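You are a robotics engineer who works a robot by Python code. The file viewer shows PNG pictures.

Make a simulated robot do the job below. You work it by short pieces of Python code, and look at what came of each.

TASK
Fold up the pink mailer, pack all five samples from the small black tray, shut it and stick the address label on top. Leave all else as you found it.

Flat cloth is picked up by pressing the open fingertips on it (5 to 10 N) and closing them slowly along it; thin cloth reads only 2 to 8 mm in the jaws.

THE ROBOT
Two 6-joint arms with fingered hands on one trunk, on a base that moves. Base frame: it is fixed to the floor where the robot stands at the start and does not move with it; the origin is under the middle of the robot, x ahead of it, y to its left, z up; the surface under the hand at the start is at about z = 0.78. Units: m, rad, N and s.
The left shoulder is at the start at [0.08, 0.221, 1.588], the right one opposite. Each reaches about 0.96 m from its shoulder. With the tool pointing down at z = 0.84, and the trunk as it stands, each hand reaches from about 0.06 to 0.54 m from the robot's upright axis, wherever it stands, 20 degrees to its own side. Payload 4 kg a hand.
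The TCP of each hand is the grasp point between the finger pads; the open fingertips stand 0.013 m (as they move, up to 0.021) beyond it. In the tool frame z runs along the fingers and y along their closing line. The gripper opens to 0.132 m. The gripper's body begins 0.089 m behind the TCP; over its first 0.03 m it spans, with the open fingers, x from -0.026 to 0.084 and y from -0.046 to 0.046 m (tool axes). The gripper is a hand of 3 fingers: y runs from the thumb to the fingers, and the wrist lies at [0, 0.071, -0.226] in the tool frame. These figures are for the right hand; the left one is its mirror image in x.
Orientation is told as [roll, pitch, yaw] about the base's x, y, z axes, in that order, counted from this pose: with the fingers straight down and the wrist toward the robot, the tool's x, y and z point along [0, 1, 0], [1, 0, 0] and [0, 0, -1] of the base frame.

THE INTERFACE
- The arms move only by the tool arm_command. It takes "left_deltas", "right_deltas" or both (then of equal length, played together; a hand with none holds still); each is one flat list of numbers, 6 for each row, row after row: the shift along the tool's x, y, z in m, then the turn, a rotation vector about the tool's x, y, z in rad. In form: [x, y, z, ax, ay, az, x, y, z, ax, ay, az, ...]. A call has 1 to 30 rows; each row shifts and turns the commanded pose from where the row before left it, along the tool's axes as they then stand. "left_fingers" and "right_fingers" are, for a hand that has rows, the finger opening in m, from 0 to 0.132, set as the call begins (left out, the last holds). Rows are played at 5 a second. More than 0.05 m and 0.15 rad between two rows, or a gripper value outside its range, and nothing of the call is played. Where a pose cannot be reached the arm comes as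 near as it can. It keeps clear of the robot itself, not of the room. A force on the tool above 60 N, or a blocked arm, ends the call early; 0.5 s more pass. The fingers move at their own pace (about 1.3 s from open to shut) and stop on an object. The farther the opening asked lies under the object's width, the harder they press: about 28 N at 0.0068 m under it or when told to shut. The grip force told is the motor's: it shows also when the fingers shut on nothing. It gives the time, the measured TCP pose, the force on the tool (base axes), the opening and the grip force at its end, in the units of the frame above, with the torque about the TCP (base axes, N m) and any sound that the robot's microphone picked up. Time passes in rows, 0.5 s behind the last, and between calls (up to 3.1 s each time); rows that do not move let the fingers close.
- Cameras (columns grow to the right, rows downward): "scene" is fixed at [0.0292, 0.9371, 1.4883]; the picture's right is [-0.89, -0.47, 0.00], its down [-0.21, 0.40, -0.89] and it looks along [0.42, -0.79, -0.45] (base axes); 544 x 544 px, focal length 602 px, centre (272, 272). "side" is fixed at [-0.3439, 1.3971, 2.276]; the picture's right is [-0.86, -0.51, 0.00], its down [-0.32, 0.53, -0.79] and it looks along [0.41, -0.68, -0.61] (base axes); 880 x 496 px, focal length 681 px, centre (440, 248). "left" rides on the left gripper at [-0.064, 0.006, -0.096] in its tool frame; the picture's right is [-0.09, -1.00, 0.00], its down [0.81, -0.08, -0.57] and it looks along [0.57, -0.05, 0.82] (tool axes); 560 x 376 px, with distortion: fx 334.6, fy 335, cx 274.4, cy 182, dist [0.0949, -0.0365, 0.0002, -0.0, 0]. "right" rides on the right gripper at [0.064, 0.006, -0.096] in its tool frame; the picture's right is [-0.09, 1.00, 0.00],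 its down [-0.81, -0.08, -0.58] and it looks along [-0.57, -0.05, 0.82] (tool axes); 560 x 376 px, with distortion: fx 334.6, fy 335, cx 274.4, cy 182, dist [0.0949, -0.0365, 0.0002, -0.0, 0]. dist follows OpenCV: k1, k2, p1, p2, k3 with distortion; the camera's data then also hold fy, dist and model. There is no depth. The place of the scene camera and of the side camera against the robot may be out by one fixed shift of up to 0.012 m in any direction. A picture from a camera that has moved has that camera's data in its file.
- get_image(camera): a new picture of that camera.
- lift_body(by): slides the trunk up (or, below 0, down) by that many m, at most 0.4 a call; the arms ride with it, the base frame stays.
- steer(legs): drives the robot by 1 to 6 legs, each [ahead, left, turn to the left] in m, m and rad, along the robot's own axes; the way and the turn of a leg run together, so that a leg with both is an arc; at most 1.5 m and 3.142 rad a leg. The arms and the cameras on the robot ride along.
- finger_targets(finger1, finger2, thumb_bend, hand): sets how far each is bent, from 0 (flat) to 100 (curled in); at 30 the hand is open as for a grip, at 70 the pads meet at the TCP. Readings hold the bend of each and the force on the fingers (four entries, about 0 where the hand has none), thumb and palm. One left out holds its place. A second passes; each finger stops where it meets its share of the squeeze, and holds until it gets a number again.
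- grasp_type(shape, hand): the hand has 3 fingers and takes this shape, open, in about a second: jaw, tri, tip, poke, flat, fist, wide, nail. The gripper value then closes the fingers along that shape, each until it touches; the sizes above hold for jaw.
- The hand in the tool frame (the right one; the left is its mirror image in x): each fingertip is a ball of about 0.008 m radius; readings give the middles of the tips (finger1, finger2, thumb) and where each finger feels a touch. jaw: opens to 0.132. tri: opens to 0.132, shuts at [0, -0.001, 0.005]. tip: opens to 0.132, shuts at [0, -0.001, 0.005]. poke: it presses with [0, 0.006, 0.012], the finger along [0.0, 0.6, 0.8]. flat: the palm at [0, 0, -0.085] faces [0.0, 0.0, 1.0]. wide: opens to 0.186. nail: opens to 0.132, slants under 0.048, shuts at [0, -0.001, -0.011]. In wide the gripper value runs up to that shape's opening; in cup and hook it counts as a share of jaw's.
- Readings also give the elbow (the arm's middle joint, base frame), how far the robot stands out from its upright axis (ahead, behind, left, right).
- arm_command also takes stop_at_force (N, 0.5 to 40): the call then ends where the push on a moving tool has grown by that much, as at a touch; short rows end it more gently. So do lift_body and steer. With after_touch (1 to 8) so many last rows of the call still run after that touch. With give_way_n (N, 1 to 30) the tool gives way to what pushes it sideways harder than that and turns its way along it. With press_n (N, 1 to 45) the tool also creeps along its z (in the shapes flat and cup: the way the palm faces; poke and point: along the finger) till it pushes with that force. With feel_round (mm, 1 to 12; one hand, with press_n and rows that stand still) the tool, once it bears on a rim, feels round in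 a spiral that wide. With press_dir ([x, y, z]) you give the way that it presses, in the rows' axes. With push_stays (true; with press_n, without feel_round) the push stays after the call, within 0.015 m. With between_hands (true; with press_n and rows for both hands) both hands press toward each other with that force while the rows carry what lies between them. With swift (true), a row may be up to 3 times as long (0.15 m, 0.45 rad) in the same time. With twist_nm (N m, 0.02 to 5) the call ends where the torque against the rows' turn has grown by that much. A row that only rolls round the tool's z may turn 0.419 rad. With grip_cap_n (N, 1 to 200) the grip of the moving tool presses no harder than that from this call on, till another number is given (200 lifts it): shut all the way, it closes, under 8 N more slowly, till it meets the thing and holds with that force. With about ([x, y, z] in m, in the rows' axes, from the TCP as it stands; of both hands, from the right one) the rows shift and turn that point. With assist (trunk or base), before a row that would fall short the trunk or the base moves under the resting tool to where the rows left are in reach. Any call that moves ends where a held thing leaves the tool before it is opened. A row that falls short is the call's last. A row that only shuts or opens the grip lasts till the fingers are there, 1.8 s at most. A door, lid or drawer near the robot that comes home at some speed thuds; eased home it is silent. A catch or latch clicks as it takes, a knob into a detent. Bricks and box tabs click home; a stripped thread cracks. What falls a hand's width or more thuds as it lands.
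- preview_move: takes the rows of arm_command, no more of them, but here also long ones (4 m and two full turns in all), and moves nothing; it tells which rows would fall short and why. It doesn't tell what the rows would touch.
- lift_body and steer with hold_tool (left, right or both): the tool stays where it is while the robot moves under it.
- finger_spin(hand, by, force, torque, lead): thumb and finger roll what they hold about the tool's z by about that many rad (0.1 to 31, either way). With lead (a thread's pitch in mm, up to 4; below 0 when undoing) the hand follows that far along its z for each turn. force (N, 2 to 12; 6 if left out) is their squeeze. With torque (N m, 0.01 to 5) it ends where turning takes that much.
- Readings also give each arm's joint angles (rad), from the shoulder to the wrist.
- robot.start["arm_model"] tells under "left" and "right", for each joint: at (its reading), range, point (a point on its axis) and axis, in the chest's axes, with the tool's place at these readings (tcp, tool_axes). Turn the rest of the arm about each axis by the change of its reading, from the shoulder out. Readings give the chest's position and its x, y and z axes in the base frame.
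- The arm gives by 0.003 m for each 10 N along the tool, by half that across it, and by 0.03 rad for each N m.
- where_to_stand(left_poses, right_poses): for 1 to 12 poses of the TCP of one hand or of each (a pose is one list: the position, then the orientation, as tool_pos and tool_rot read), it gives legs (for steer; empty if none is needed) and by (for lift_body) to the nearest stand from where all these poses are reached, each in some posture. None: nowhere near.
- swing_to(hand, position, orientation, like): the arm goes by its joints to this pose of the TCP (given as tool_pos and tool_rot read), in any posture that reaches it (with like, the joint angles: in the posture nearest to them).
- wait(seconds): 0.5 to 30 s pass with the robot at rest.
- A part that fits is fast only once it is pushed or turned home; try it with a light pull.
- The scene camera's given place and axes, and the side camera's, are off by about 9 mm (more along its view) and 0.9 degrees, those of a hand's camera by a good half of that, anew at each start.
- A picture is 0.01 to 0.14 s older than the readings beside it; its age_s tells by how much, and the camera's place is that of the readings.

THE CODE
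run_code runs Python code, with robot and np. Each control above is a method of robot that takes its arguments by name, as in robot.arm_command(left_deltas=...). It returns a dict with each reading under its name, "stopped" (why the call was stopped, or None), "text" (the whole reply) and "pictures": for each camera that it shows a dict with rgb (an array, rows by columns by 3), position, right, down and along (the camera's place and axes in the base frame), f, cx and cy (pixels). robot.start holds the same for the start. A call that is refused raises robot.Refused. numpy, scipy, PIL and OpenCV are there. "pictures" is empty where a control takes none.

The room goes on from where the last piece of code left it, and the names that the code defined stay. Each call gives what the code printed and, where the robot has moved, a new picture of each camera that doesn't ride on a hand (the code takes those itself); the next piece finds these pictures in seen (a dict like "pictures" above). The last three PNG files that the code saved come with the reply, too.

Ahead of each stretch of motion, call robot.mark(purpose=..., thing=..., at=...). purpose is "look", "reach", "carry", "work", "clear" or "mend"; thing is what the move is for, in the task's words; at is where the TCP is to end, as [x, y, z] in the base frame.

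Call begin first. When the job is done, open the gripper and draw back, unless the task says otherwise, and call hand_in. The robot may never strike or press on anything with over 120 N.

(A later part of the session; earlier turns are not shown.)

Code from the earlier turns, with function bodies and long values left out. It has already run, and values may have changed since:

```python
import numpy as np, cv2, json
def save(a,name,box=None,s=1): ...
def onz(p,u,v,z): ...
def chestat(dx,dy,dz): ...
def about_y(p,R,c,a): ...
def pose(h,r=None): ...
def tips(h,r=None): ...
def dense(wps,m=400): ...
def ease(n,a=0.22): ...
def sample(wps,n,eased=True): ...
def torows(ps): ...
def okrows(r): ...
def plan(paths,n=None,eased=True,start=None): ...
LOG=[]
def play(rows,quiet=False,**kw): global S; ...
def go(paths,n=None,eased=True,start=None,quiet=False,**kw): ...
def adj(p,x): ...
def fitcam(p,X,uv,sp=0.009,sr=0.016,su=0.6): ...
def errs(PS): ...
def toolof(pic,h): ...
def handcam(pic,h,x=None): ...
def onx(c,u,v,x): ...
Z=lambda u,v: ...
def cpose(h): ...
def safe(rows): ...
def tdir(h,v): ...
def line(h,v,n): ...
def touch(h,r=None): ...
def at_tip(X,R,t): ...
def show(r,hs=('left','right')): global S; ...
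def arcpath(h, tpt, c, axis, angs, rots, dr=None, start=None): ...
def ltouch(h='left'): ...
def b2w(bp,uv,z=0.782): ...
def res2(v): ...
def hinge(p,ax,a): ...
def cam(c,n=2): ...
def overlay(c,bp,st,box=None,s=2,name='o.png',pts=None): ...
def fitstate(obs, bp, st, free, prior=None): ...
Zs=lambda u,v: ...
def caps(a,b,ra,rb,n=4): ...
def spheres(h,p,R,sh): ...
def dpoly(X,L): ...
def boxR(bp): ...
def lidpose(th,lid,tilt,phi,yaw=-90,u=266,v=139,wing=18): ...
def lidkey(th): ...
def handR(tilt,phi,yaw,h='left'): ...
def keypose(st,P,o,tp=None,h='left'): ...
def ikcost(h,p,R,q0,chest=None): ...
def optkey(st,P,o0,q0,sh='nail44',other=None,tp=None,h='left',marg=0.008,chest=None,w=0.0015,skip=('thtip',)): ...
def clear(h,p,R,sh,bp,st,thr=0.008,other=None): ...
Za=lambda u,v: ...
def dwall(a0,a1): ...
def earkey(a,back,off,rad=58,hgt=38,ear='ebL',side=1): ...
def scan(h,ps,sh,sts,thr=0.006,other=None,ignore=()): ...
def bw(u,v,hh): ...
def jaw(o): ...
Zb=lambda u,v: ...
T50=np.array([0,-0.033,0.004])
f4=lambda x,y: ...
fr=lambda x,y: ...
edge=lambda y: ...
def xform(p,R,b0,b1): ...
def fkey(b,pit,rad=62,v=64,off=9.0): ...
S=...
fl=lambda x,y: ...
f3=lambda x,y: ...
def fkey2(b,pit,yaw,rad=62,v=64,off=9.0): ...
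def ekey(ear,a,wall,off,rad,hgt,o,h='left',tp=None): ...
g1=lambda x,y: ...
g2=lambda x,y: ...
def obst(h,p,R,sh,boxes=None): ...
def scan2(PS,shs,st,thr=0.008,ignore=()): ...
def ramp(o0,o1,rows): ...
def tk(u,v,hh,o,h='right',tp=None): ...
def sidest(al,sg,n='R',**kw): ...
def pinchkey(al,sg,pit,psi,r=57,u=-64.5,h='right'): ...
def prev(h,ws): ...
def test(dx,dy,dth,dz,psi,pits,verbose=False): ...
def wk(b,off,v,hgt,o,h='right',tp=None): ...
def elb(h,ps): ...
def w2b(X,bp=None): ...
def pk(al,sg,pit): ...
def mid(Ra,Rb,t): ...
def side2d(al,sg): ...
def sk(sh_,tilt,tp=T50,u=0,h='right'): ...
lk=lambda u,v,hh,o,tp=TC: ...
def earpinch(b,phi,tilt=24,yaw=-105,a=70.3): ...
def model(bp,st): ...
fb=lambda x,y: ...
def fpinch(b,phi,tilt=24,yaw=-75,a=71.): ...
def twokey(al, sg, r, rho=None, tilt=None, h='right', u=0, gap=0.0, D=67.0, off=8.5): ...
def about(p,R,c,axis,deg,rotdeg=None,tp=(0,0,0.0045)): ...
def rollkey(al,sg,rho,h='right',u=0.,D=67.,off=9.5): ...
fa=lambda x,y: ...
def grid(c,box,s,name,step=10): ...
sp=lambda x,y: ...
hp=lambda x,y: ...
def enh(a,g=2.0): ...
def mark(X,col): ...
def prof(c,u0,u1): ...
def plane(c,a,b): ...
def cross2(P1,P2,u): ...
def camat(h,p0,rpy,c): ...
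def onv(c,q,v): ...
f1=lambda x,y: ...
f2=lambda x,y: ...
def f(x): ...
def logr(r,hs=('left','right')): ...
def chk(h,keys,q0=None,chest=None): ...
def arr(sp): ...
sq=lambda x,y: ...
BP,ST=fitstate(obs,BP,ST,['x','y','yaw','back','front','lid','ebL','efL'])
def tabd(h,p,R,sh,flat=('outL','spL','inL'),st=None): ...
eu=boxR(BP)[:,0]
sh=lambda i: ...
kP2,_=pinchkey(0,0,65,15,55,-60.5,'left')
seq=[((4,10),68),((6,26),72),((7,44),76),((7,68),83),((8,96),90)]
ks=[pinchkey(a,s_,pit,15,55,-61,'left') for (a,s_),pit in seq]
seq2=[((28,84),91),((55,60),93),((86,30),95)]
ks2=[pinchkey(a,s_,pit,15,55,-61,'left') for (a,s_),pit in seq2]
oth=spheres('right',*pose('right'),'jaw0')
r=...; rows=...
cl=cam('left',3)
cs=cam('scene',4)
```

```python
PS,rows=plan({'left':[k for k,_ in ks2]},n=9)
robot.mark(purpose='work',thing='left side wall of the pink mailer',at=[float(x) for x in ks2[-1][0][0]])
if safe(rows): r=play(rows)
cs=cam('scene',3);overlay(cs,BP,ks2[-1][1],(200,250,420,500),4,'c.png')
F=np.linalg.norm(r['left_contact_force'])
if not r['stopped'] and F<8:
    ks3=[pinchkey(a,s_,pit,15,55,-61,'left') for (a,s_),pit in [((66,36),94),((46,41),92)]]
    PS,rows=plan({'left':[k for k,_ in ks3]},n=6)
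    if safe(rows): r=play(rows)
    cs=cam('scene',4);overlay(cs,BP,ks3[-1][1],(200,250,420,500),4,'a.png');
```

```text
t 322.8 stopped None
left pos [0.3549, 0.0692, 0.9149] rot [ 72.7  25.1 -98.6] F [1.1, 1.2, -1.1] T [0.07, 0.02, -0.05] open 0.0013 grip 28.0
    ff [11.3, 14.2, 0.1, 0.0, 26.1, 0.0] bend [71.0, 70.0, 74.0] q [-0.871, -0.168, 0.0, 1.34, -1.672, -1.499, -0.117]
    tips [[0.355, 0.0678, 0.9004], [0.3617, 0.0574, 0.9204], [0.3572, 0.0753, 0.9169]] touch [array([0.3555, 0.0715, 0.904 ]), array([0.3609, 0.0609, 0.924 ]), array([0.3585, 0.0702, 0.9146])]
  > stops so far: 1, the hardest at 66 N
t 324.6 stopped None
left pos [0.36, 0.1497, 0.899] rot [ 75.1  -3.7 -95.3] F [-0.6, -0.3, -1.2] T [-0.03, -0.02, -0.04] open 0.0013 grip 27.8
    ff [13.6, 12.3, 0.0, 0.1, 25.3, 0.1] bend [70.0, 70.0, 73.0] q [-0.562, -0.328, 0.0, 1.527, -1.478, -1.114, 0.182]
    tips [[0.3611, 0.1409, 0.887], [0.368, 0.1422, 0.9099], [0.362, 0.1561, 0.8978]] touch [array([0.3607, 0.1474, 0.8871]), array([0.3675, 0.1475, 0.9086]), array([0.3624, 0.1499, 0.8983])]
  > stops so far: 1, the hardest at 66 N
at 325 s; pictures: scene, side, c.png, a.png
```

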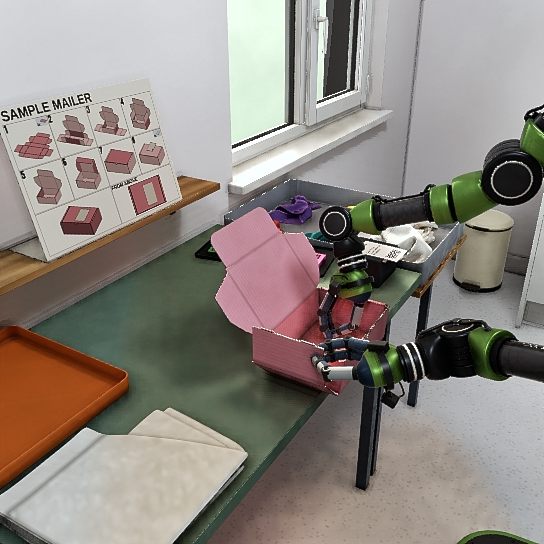

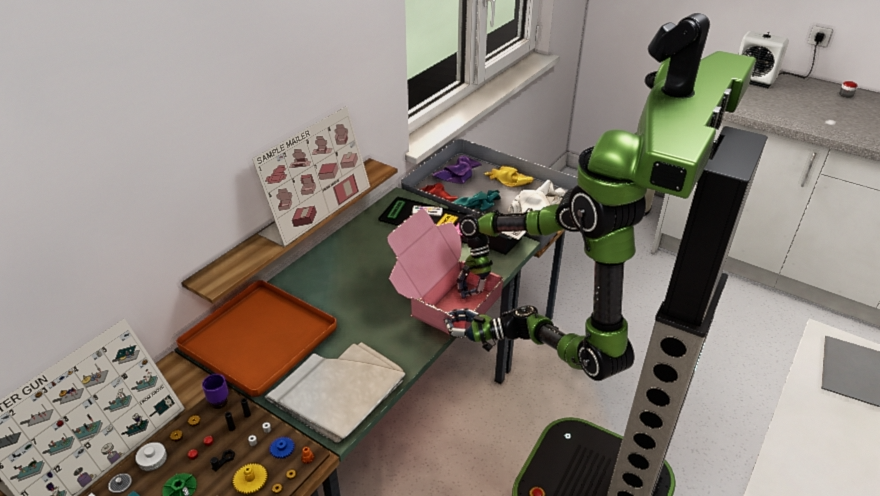

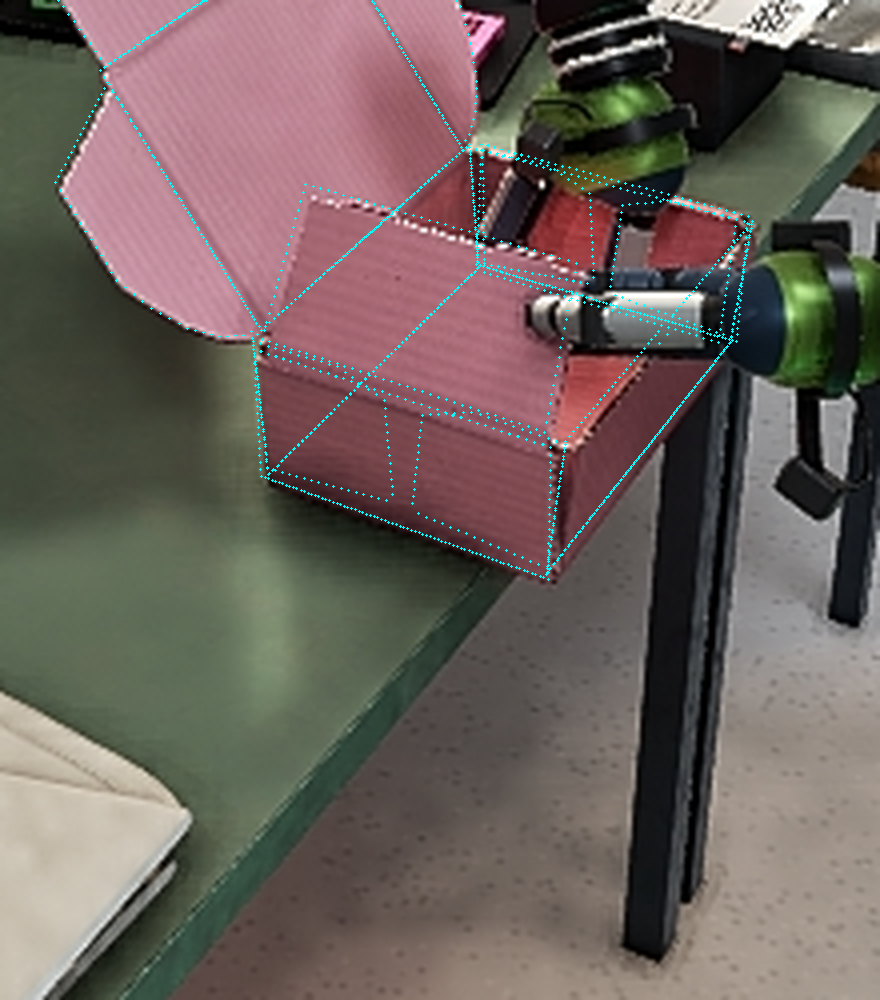

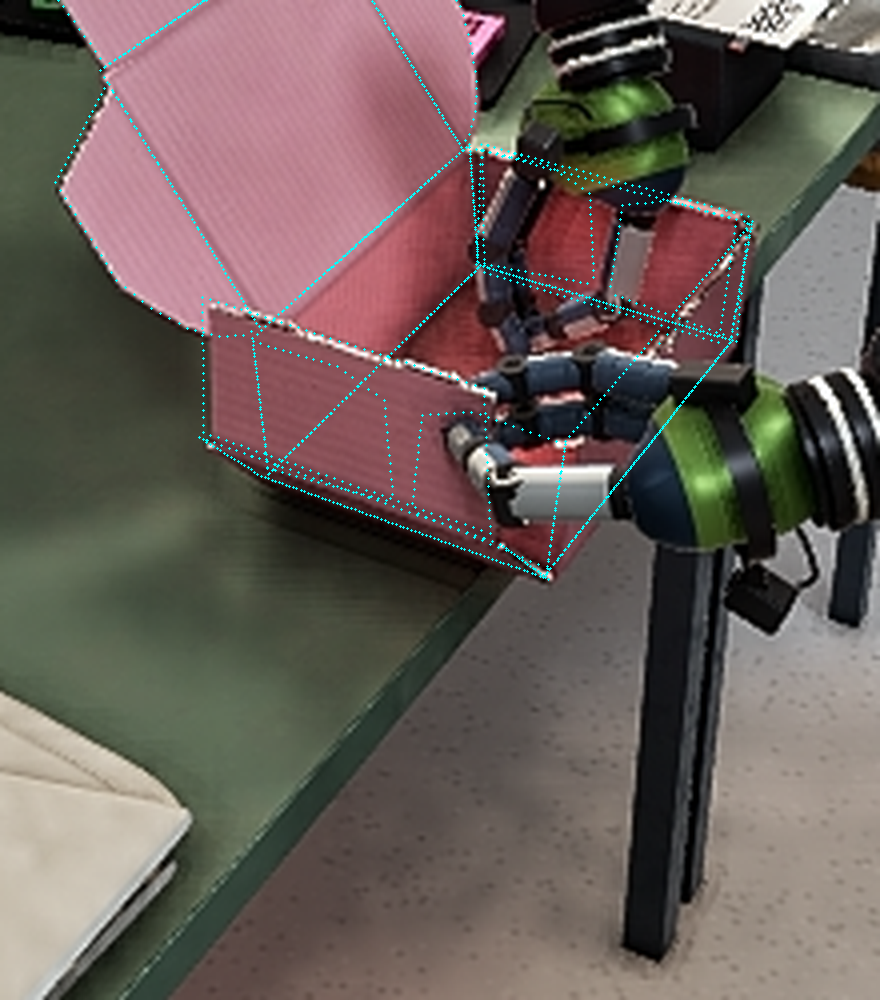

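```python
pL,RL=pose('left');st0=sidest(44,42,'L')
TK=[(44,42,52,48),(55,56,50,46),(68,63,47,44),(78,66,45,42),(85,68,44,40)]
RK=[(87,78,66),(88.5,95,62),(89,112,56),(89,126,50),(89,136,46)]
kT0=twokey(44,42,52,tilt=48,h='left',gap=14)[0]
wa=(pL-0.034*eu,RL);wb=(bw(-92,228,112),mid(RL,kT0[1],0.4));wc=(bw(-40,250,98),mid(RL,kT0[1],0.82))
PS,rows=plan({'left':[wa,wb,wc,kT0]},n=14);print(len(rows['left']))
scan2(PS,{'left':ramp(0.0,0.05,2),'right':'jaw0'},st0,thr=0.010);print(safe(rows))
for al,sg,r_,t in TK:
    k=twokey(al,sg,r_,tilt=t,h='left')[0];print((al,sg),np.round(w2b(k[0],BP)),np.round(w2b(k[0]+k[1]@T50,BP)),[c for c in clear('left',*k,'jaw50',BP,sidest(al,sg,'L'),thr=0.006,other=oth)])
for al,sg,rho in RK:
    k,t,rr,d=rollkey(al,sg,rho,'left');print((al,sg),t,rr,d,np.round(w2b(k[0],BP)),np.round(w2b(k[0]+k[1]@T50,BP)),[c for c in clear('left',*k,'jaw50',BP,sidest(al,sg,'L'),thr=0.003,other=oth)])
for r in LOG:
    if 205<r['t']<235: print(r['t'],r['right_tool_pos'],np.round(np.degrees(r['right_tool_rot'])),r['right_opening'])
```

```text
17
  near: {('l', 'th', 'inL'): (-5.9, 0), ('l', 'f2', 'inL'): (7.9, 0), ('l', 'thtip', 'inL'): (-2.5, 0), ('l', 'f1', 'inL'): (7.7, 0), ('l', 'f2tip', 'inL'): (-1.8, 0), ('l', 'f1tip', 'inL'): (-2.1, 0)}
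True
(44, 42) [ -0. 216.  92.] [ -0. 236.  65.] [('f2', 'inL', 3.4), ('f1', 'inL', 3.4), ('f2tip', 'inL', -0.5), ('f1tip', 'inL', -0.5)]
(55, 56) [  0. 182. 102.] [  0. 202.  75.] [('f2tip', 'inL', -0.5), ('f1tip', 'inL', -0.5)]
(68, 63) [  0. 150. 102.] [ -0. 171.  77.] [('f2tip', 'inL', -0.5), ('f1tip', 'inL', -0.5)]
(78, 66) [ -0. 130.  99.] [ -0. 151.  74.] [('f2tip', 'inL', -0.5), ('f1tip', 'inL', -0.5)]
(85, 68) [  0. 116.  96.] [  0. 139.  71.] [('thtip', 'outL', 4.4), ('f2tip', 'inL', -0.5), ('f1tip', 'inL', -0.5)]
(87, 78) 36.3 45.3 -0.0 [ -0. 108.  89.] [ -0. 132.  66.] [('thtip', 'outL', 0.5), ('f2tip', 'inL', -0.8), ('f1tip', 'inL', -0.8)]
(88.5, 95) 25.1 46.4 -0.0 [ -0. 102.  80.] [  0. 130.  63.] [('thtip', 'outL', 0.5), ('f2tip', 'inL', -0.8), ('f1tip', 'inL', -0.8)]
(89, 112) 15.4 50.1 -0.0 [ 0. 99. 70.] [  0. 130.  57.] [('thtip', 'outL', 0.5), ('f2tip', 'inL', -0.9), ('f1tip', 'inL', -0.9)]
(89, 126) 6.4 56.7 0.0 [ 0. 97. 58.] [  0. 129.  51.] [('thtip', 'outL', 0.5), ('f2tip', 'inL', -0.9), ('f1tip', 'inL', -0.9)]
(89, 136) -2.5 64.1 -0.0 [ 0. 96. 49.] [  0. 129.  47.] [('thtip', 'outL', 0.5), ('f2tip', 'inL', -0.9), ('f1tip', 'inL', -0.9)]
206.7 [0.3991, -0.2207, 0.8732] [  0. -50.  80.] 0.0499
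209.6 [0.3986, -0.2206, 0.8734] [  0. -50.  80.] 0.0499
213.3 [0.4217, -0.1002, 0.8761] [  0. -40.  80.] 0.0498
214.9 [0.422, -0.1003, 0.8761] [  0. -40.  80.] 0.0498
218.8 [0.4219, -0.1004, 0.8759] [  0. -40.  80.] 0.0489
222.3 [0.422, -0.1003, 0.8759] [  0. -40.  80.] 0.05
224.7 [0.4218, -0.1004, 0.8759] [  0. -40.  80.] 0.0497
228.1 [0.4244, -0.0771, 0.8289] [ 0.  2. 80.] 0.0497
232.4 [0.4244, -0.0959, 0.8129] [-0.  0. 82.] 0.0374
234.6 [0.4239, -0.1048, 0.8111] [-0. -0. 82.] 0.0307
at 325 s; pictures: scene, side
```

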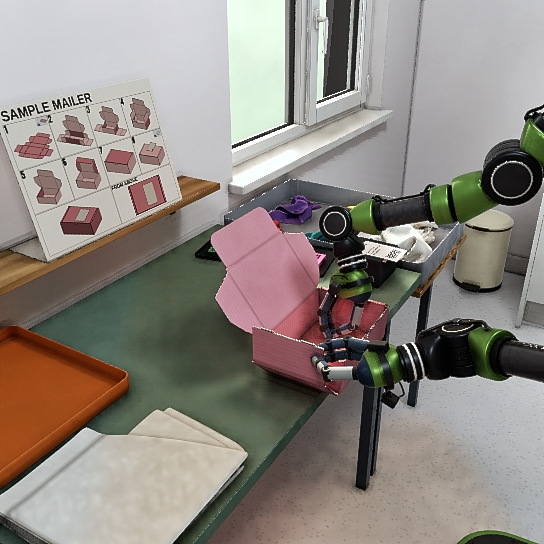

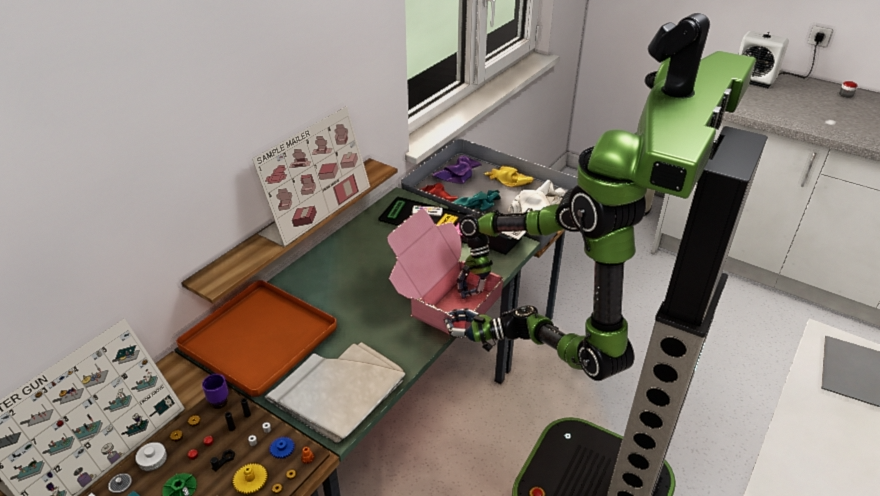

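```python
robot.mark(purpose='reach',thing='left inner wall of the pink mailer',at=[float(x) for x in kT0[0]])
r=play({'left':np.vstack([np.zeros((1,6)),rows['left']])},left_fingers=0.05)
cs=cam('scene',3);overlay(cs,BP,st0,(200,250,420,500),4,'c.png')
cl=cam('left',3);overlay(cl,BP,st0,None,2,'b.png');
```

```text
t 329.8 stopped None
left pos [0.428, 0.2002, 0.8721] rot [  0.  -48.  -93.4] F [-0.5, -1.3, -0.3] T [0.0, 0.0, -0.01] open 0.0502 grip 0.1
    ff [0.0, 0.3, 0.0, 0.1, 0.0, 0.0] bend [55.0, 55.0, 55.0] q [0.197, 0.328, 0.0, 1.148, 0.133, -1.513, -1.84]
    tips [[0.4147, 0.1765, 0.8923], [0.4379, 0.1734, 0.8933], [0.4291, 0.2196, 0.8443]] touch None
  > stops so far: 1, the hardest at 66 N
at 330 s; pictures: scene, side, c.png, b.png
```

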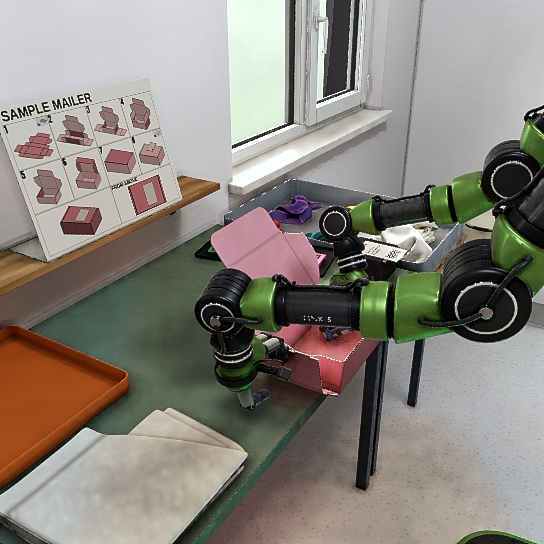

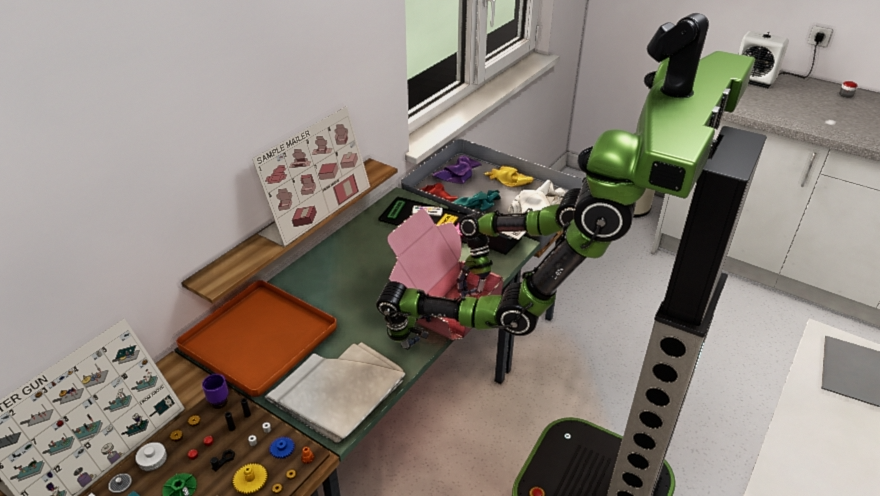

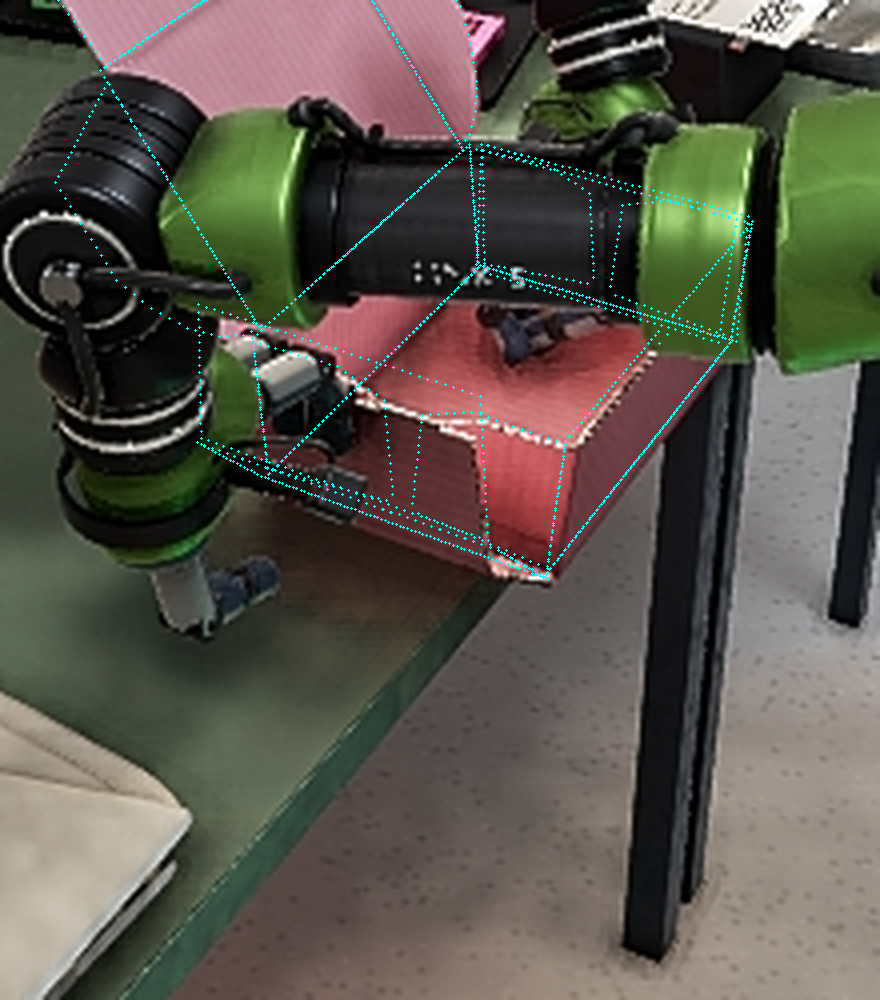

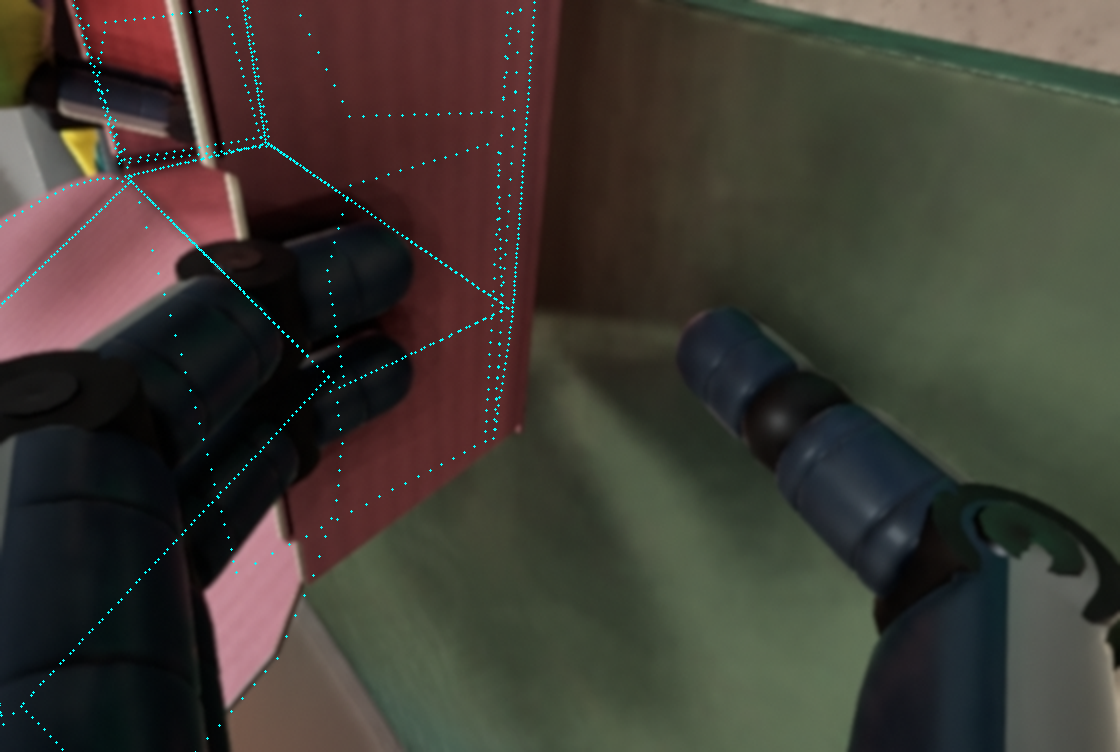

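```python
ksT=[twokey(al,sg,r_,tilt=t,h='left')[0] for al,sg,r_,t in TK]
PS,rows=plan({'left':ksT},n=12)
robot.mark(purpose='work',thing='left inner wall of the pink mailer',at=[float(x) for x in ksT[-1][0]])
if safe(rows): r=play(rows);show(S,('right',))
st=sidest(85,68,'L')
cs=cam('scene',3);overlay(cs,BP,st,(200,250,420,500),4,'c.png')
cl=cam('left',3);overlay(cl,BP,st,None,2,'b.png');cr=cam('right',3);overlay(cr,BP,st,None,2,'a.png');
```

```text
t 332.8 stopped None
left pos [0.4216, 0.0835, 0.8758] rot [  0.2 -40.  -93.7] F [0.3, 0.4, 0.2] T [-0.02, 0.01, 0.01] open 0.05 grip 0.1
    ff [0.0, 0.9, 0.1, 0.1, 0.0, 0.0] bend [55.0, 54.0, 55.0] q [-0.103, 0.271, 0.0, 1.283, 0.0, -1.55, -1.534]
    tips [[0.408, 0.0573, 0.8924], [0.4316, 0.0537, 0.8922], [0.423, 0.1066, 0.8509]] touch [None, array([0.4323, 0.0466, 0.8859]), None]
  > stops so far: 1, the hardest at 66 N
t 332.8 stopped None
right pos [0.4254, -0.0745, 0.7962] rot [ 19.9 -10.   -7. ] F [2.3, 0.1, 19.2] T [-0.24, 0.04, 0.04] open 0.0 grip 28.0
    ff [0.0, 30.7, 0.0, 0.0, 0.0, 0.1] bend [74.0, 76.0, 76.0] q [-0.129, 0.419, 0.0, 0.831, 0.394, -1.716, 0.066]
    tips [[0.4257, -0.0613, 0.7976], [0.421, -0.0855, 0.7921], [0.4258, -0.0749, 0.7976]] touch [None, array([ 0.42  , -0.0845,  0.7877]), None]
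  > stops so far: 1, the hardest at 66 N
at 333 s; pictures: scene, side, c.png, b.png, a.png
```

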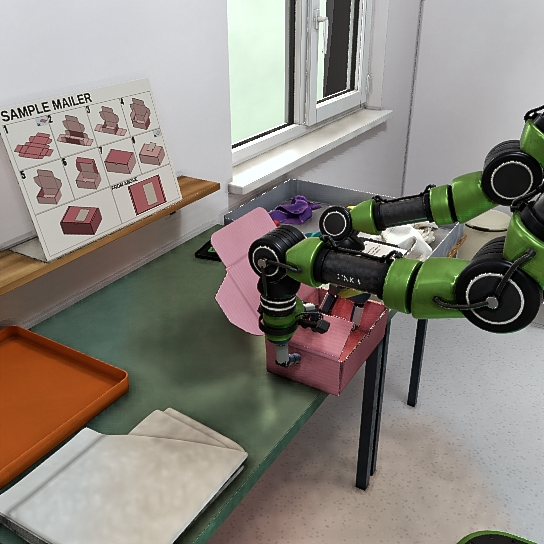

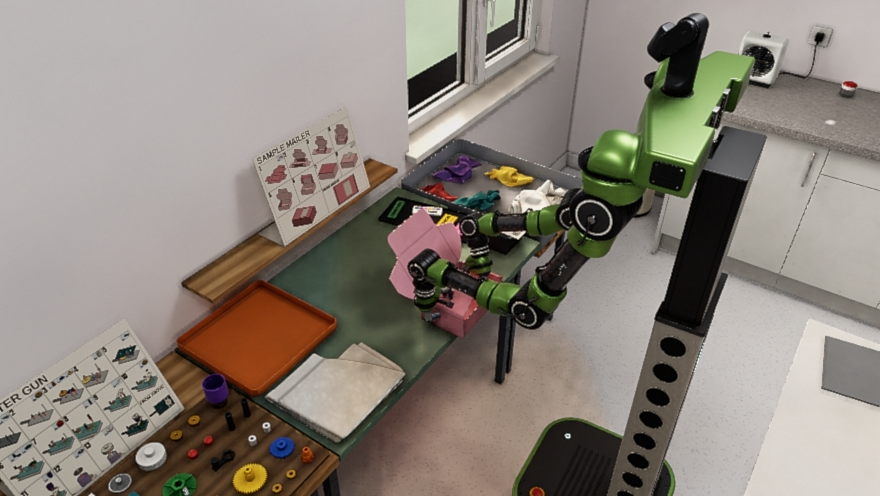

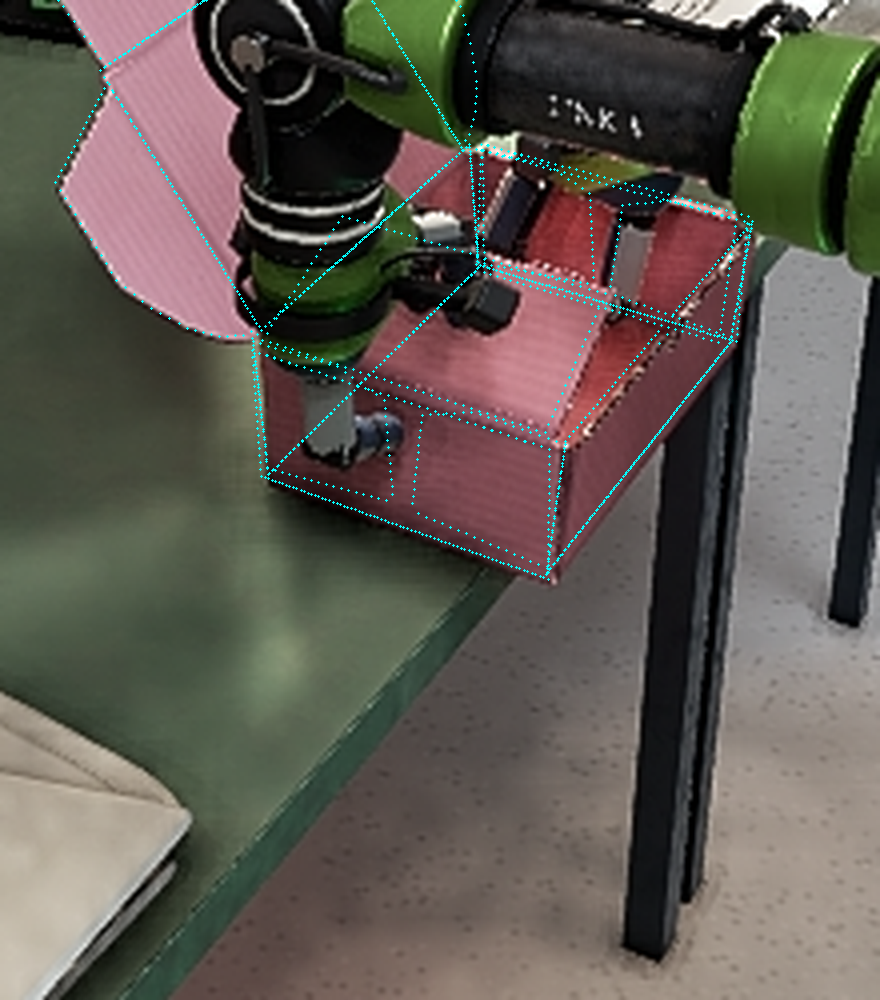

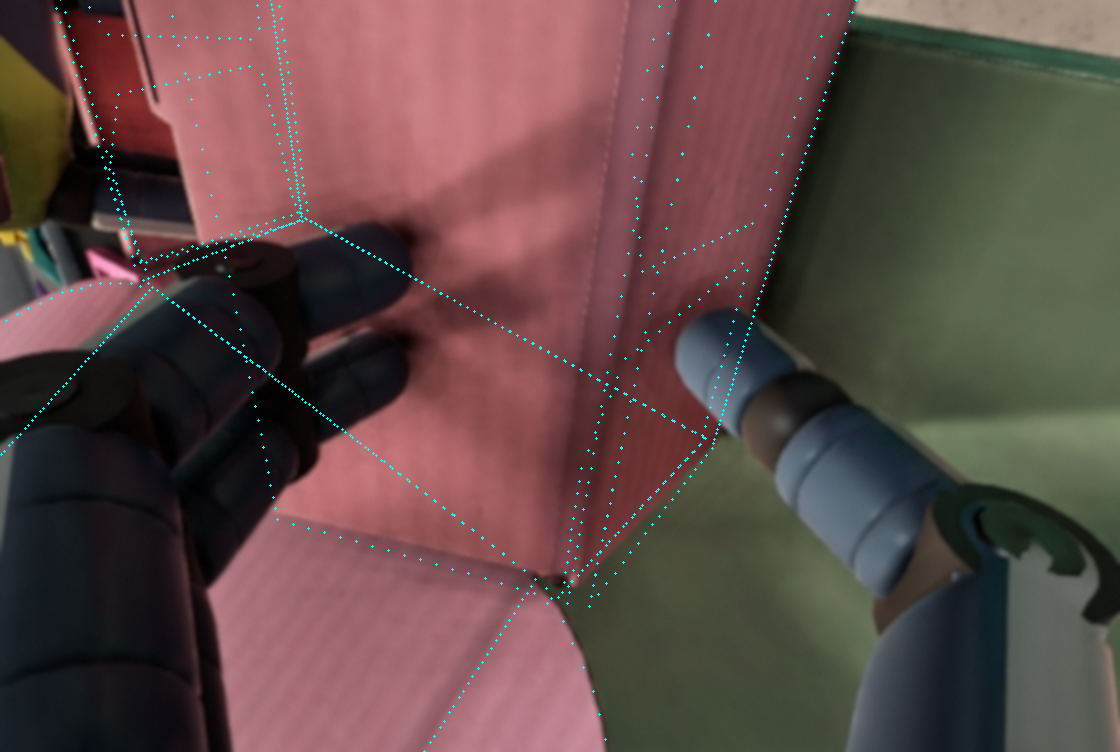

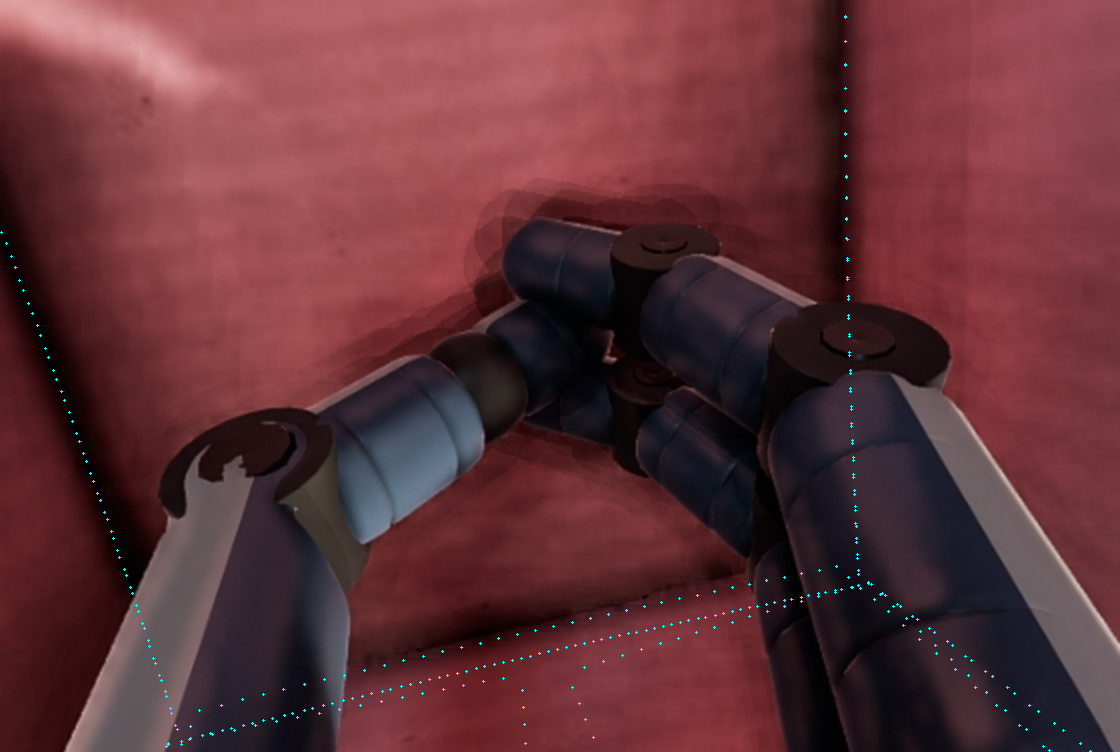

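```python
print([np.round(w2b(onz(cr,*hp(*q),0.783),BP),1).tolist() for q in [(400,655),(700,585)]])
ksR=[rollkey(al,sg,rho,'left')[0] for al,sg,rho in RK]
PS,rows=plan({'left':ksR},n=10)
robot.mark(purpose='work',thing='left inner wall of the pink mailer',at=[float(x) for x in ksR[-1][0]])
if safe(rows): r=play(rows);show(S,('right',))
st=sidest(89,136,'L')
print([np.round(w2b(t,BP),1).tolist() for t in tips('left')])
cs=cam('scene',3);overlay(cs,BP,st,(200,250,420,500),4,'c.png')
cl=cam('left',3);overlay(cl,BP,st,None,2,'b.png');
```

```text
[[-29.8, -109.5, 3.0], [38.1, -108.7, 3.0]]
t 335.3 stopped None
left pos [0.4206, 0.0629, 0.8288] rot [ -0.1   2.2 -93. ] F [-0.1, -1.4, 3.0] T [-0.06, 0.0, 0.02] open 0.05 grip 0.0
    ff [0.9, 1.3, 0.1, 0.0, 0.1, 0.0] bend [55.0, 55.0, 55.0] q [-0.475, 0.45, 0.0, 0.888, -0.665, -1.665, -1.107]
    tips [[0.4071, 0.031, 0.8224], [0.4307, 0.0298, 0.8213], [0.4223, 0.0967, 0.8259]] touch [array([0.4073, 0.0362, 0.8165]), array([0.4293, 0.0341, 0.8166]), None]
  > stops so far: 1, the hardest at 66 N
t 335.3 stopped None
right pos [0.4253, -0.0745, 0.7963] rot [ 19.9 -10.   -7. ] F [2.1, 1.5, 19.3] T [-0.24, 0.08, 0.05] open 0.0 grip 28.5
    ff [0.0, 30.8, 0.0, 0.1, 0.0, 0.0] bend [74.0, 76.0, 76.0] q [-0.129, 0.421, 0.0, 0.831, 0.396, -1.716, 0.066]
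    tips [[0.4256, -0.0613, 0.7977], [0.4209, -0.0855, 0.7922], [0.4257, -0.0749, 0.7977]] touch [None, array([ 0.4201, -0.0844,  0.7871]), None]
  > stops so far: 1, the hardest at 66 N
[[-11.0, 62.4, 42.4], [12.7, 62.6, 41.3], [0.3, 128.9, 45.9]]
at 335 s; pictures: scene, side, c.png, b.png
```

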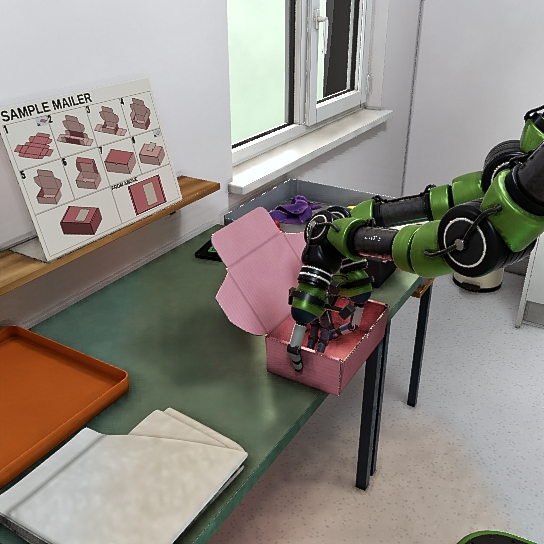

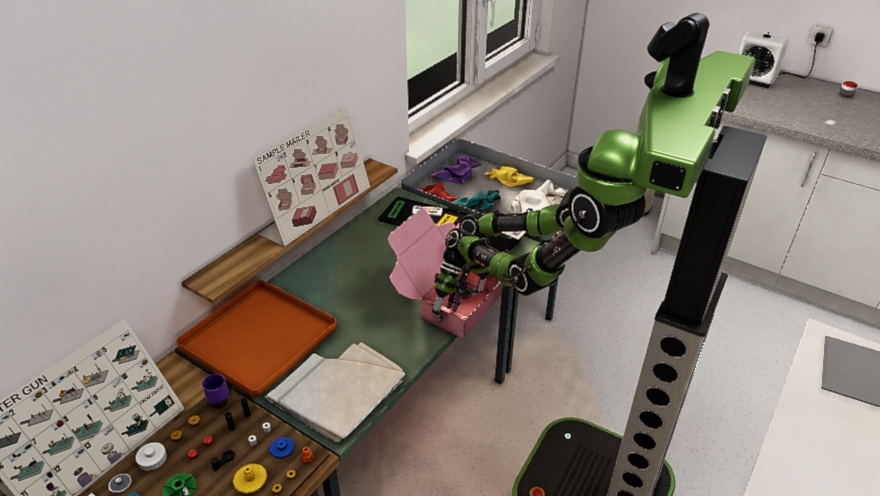

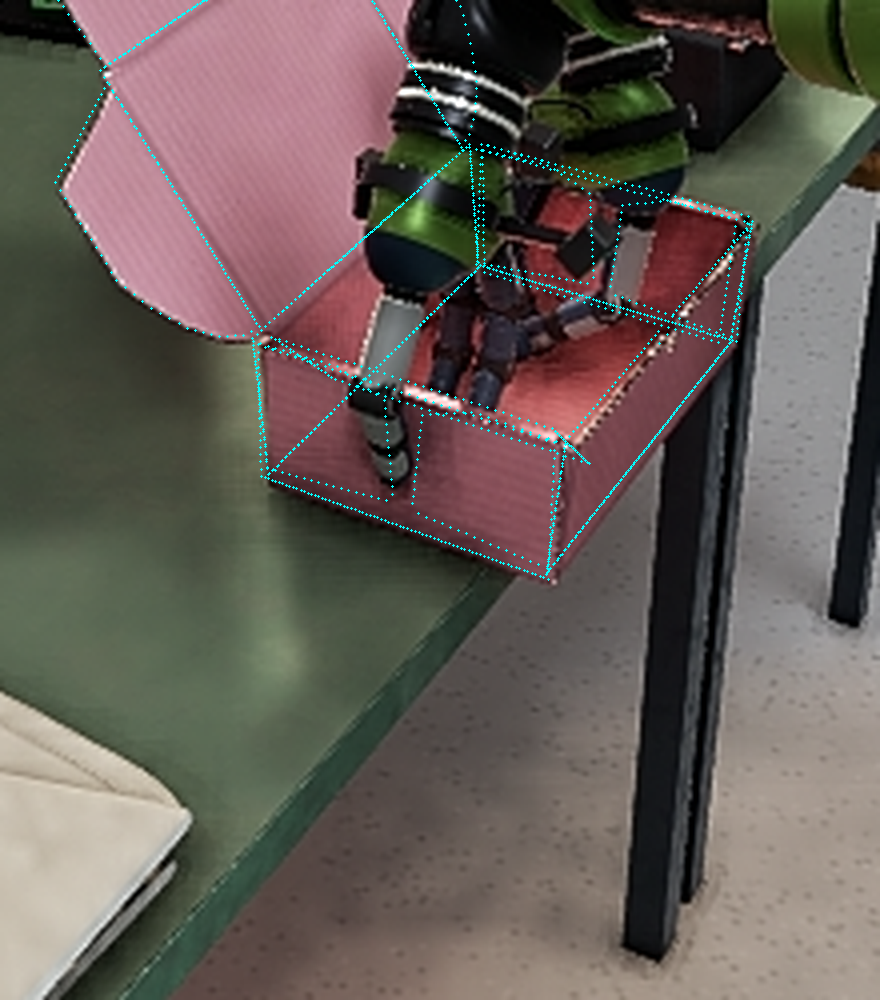

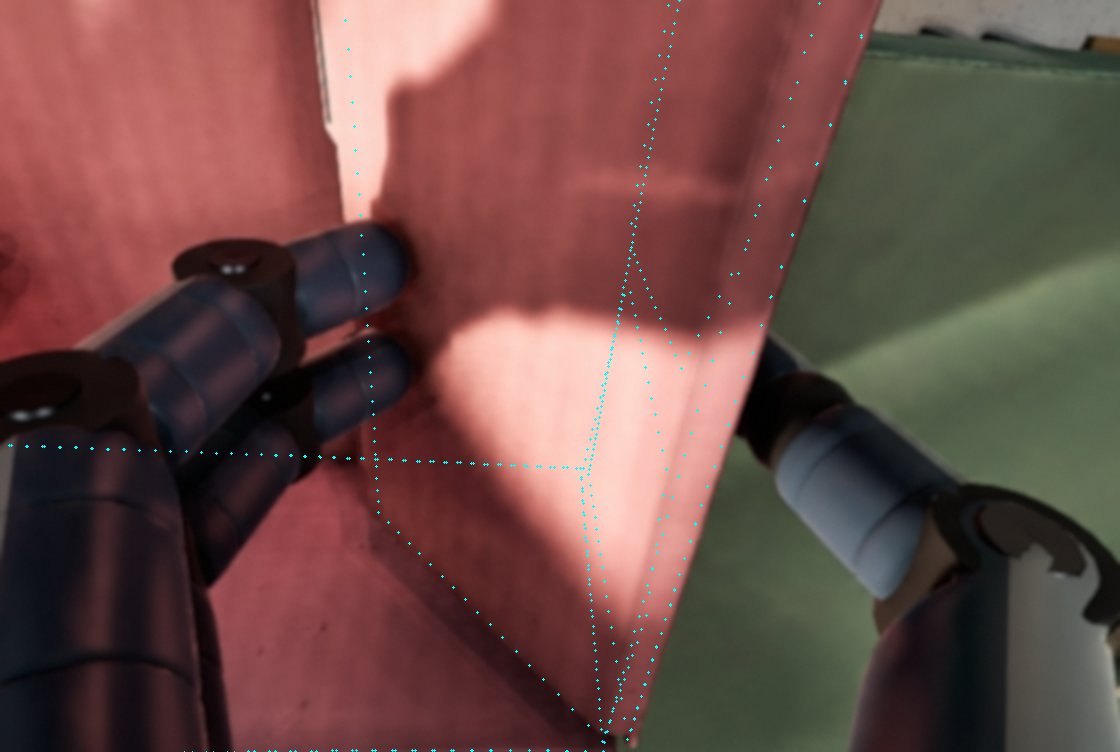

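```python
Rv=handR(0,0,-90,'left')
robot.mark(purpose='work',thing='left inner wall of the pink mailer',at=[float(x) for x in bw(-20,115.5,27)])
r=go({'left':[(bw(-11,107,36),Rv)]},n=2,left_fingers=0.030)
if not r['stopped']:
    r=go({'left':[(bw(-20,115.5,27),Rv)]},n=2,left_fingers=0.0075)
print([np.round(w2b(t,BP),1).tolist() for t in tips('left')]);show(S,('right',))
st=sidest(90,180,'L')
cs=cam('scene',3);overlay(cs,BP,st,(200,250,420,500),4,'c.png')
cl=cam('left',3);save(cl['rgb'],'b.png',None,2)
```

```text
t 336.5 stopped stopped in row 2 (left hand): the held thing left the tool; the commanded pose is now the measured one
left pos [0.4106, 0.0739, 0.8193] rot [  0.    0.5 -93.7] F [-0.2, -1.5, -0.8] T [-0.04, 0.02, 0.01] open 0.0359 grip 5.0
    ff [0.9, 1.2, 0.1, 0.0, 0.8, 0.0] bend [59.0, 60.0, 59.0] q [-0.452, 0.4, 0.0, 0.941, -0.648, -1.635, -1.129]
    tips [[0.3963, 0.0486, 0.8139], [0.4203, 0.0475, 0.8139], [0.4126, 0.0992, 0.8167]] touch [array([0.3967, 0.0548, 0.8109]), array([0.4205, 0.0536, 0.8109]), array([0.4115, 0.0897, 0.8163])]
  > stops so far: 1, the hardest at 66 N
  > stopped in row 2 (left hand): the held thing left the tool; the commanded pose is now the measured one
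  err left [ 0.9 -1.6  3.3] mm [ 0.5 -0.  -0.3]
[[-22.8, 79.3, 33.9], [1.2, 79.6, 33.9], [-9.5, 130.8, 36.7]]
t 336.5 stopped stopped in row 2 (left hand): the held thing left the tool; the commanded pose is now the measured one
right pos [0.4253, -0.0745, 0.7963] rot [19.9 -9.9 -7. ] F [1.6, 2.0, 18.9] T [-0.22, 0.1, 0.06] open 0.0 grip 28.5
    ff [0.0, 30.8, 0.0, 0.0, 0.0, 0.0] bend [74.0, 76.0, 76.0] q [-0.129, 0.419, 0.0, 0.831, 0.396, -1.716, 0.066]
    tips [[0.4256, -0.0613, 0.7977], [0.4209, -0.0855, 0.7922], [0.4257, -0.0749, 0.7977]] touch [None, array([ 0.4199, -0.0845,  0.7881]), None]
  > stops so far: 1, the hardest at 66 N
  > stopped in row 2 (left hand): the held thing left the tool; the commanded pose is now the measured one
at 336 s; pictures: scene, side, c.png, b.png
```

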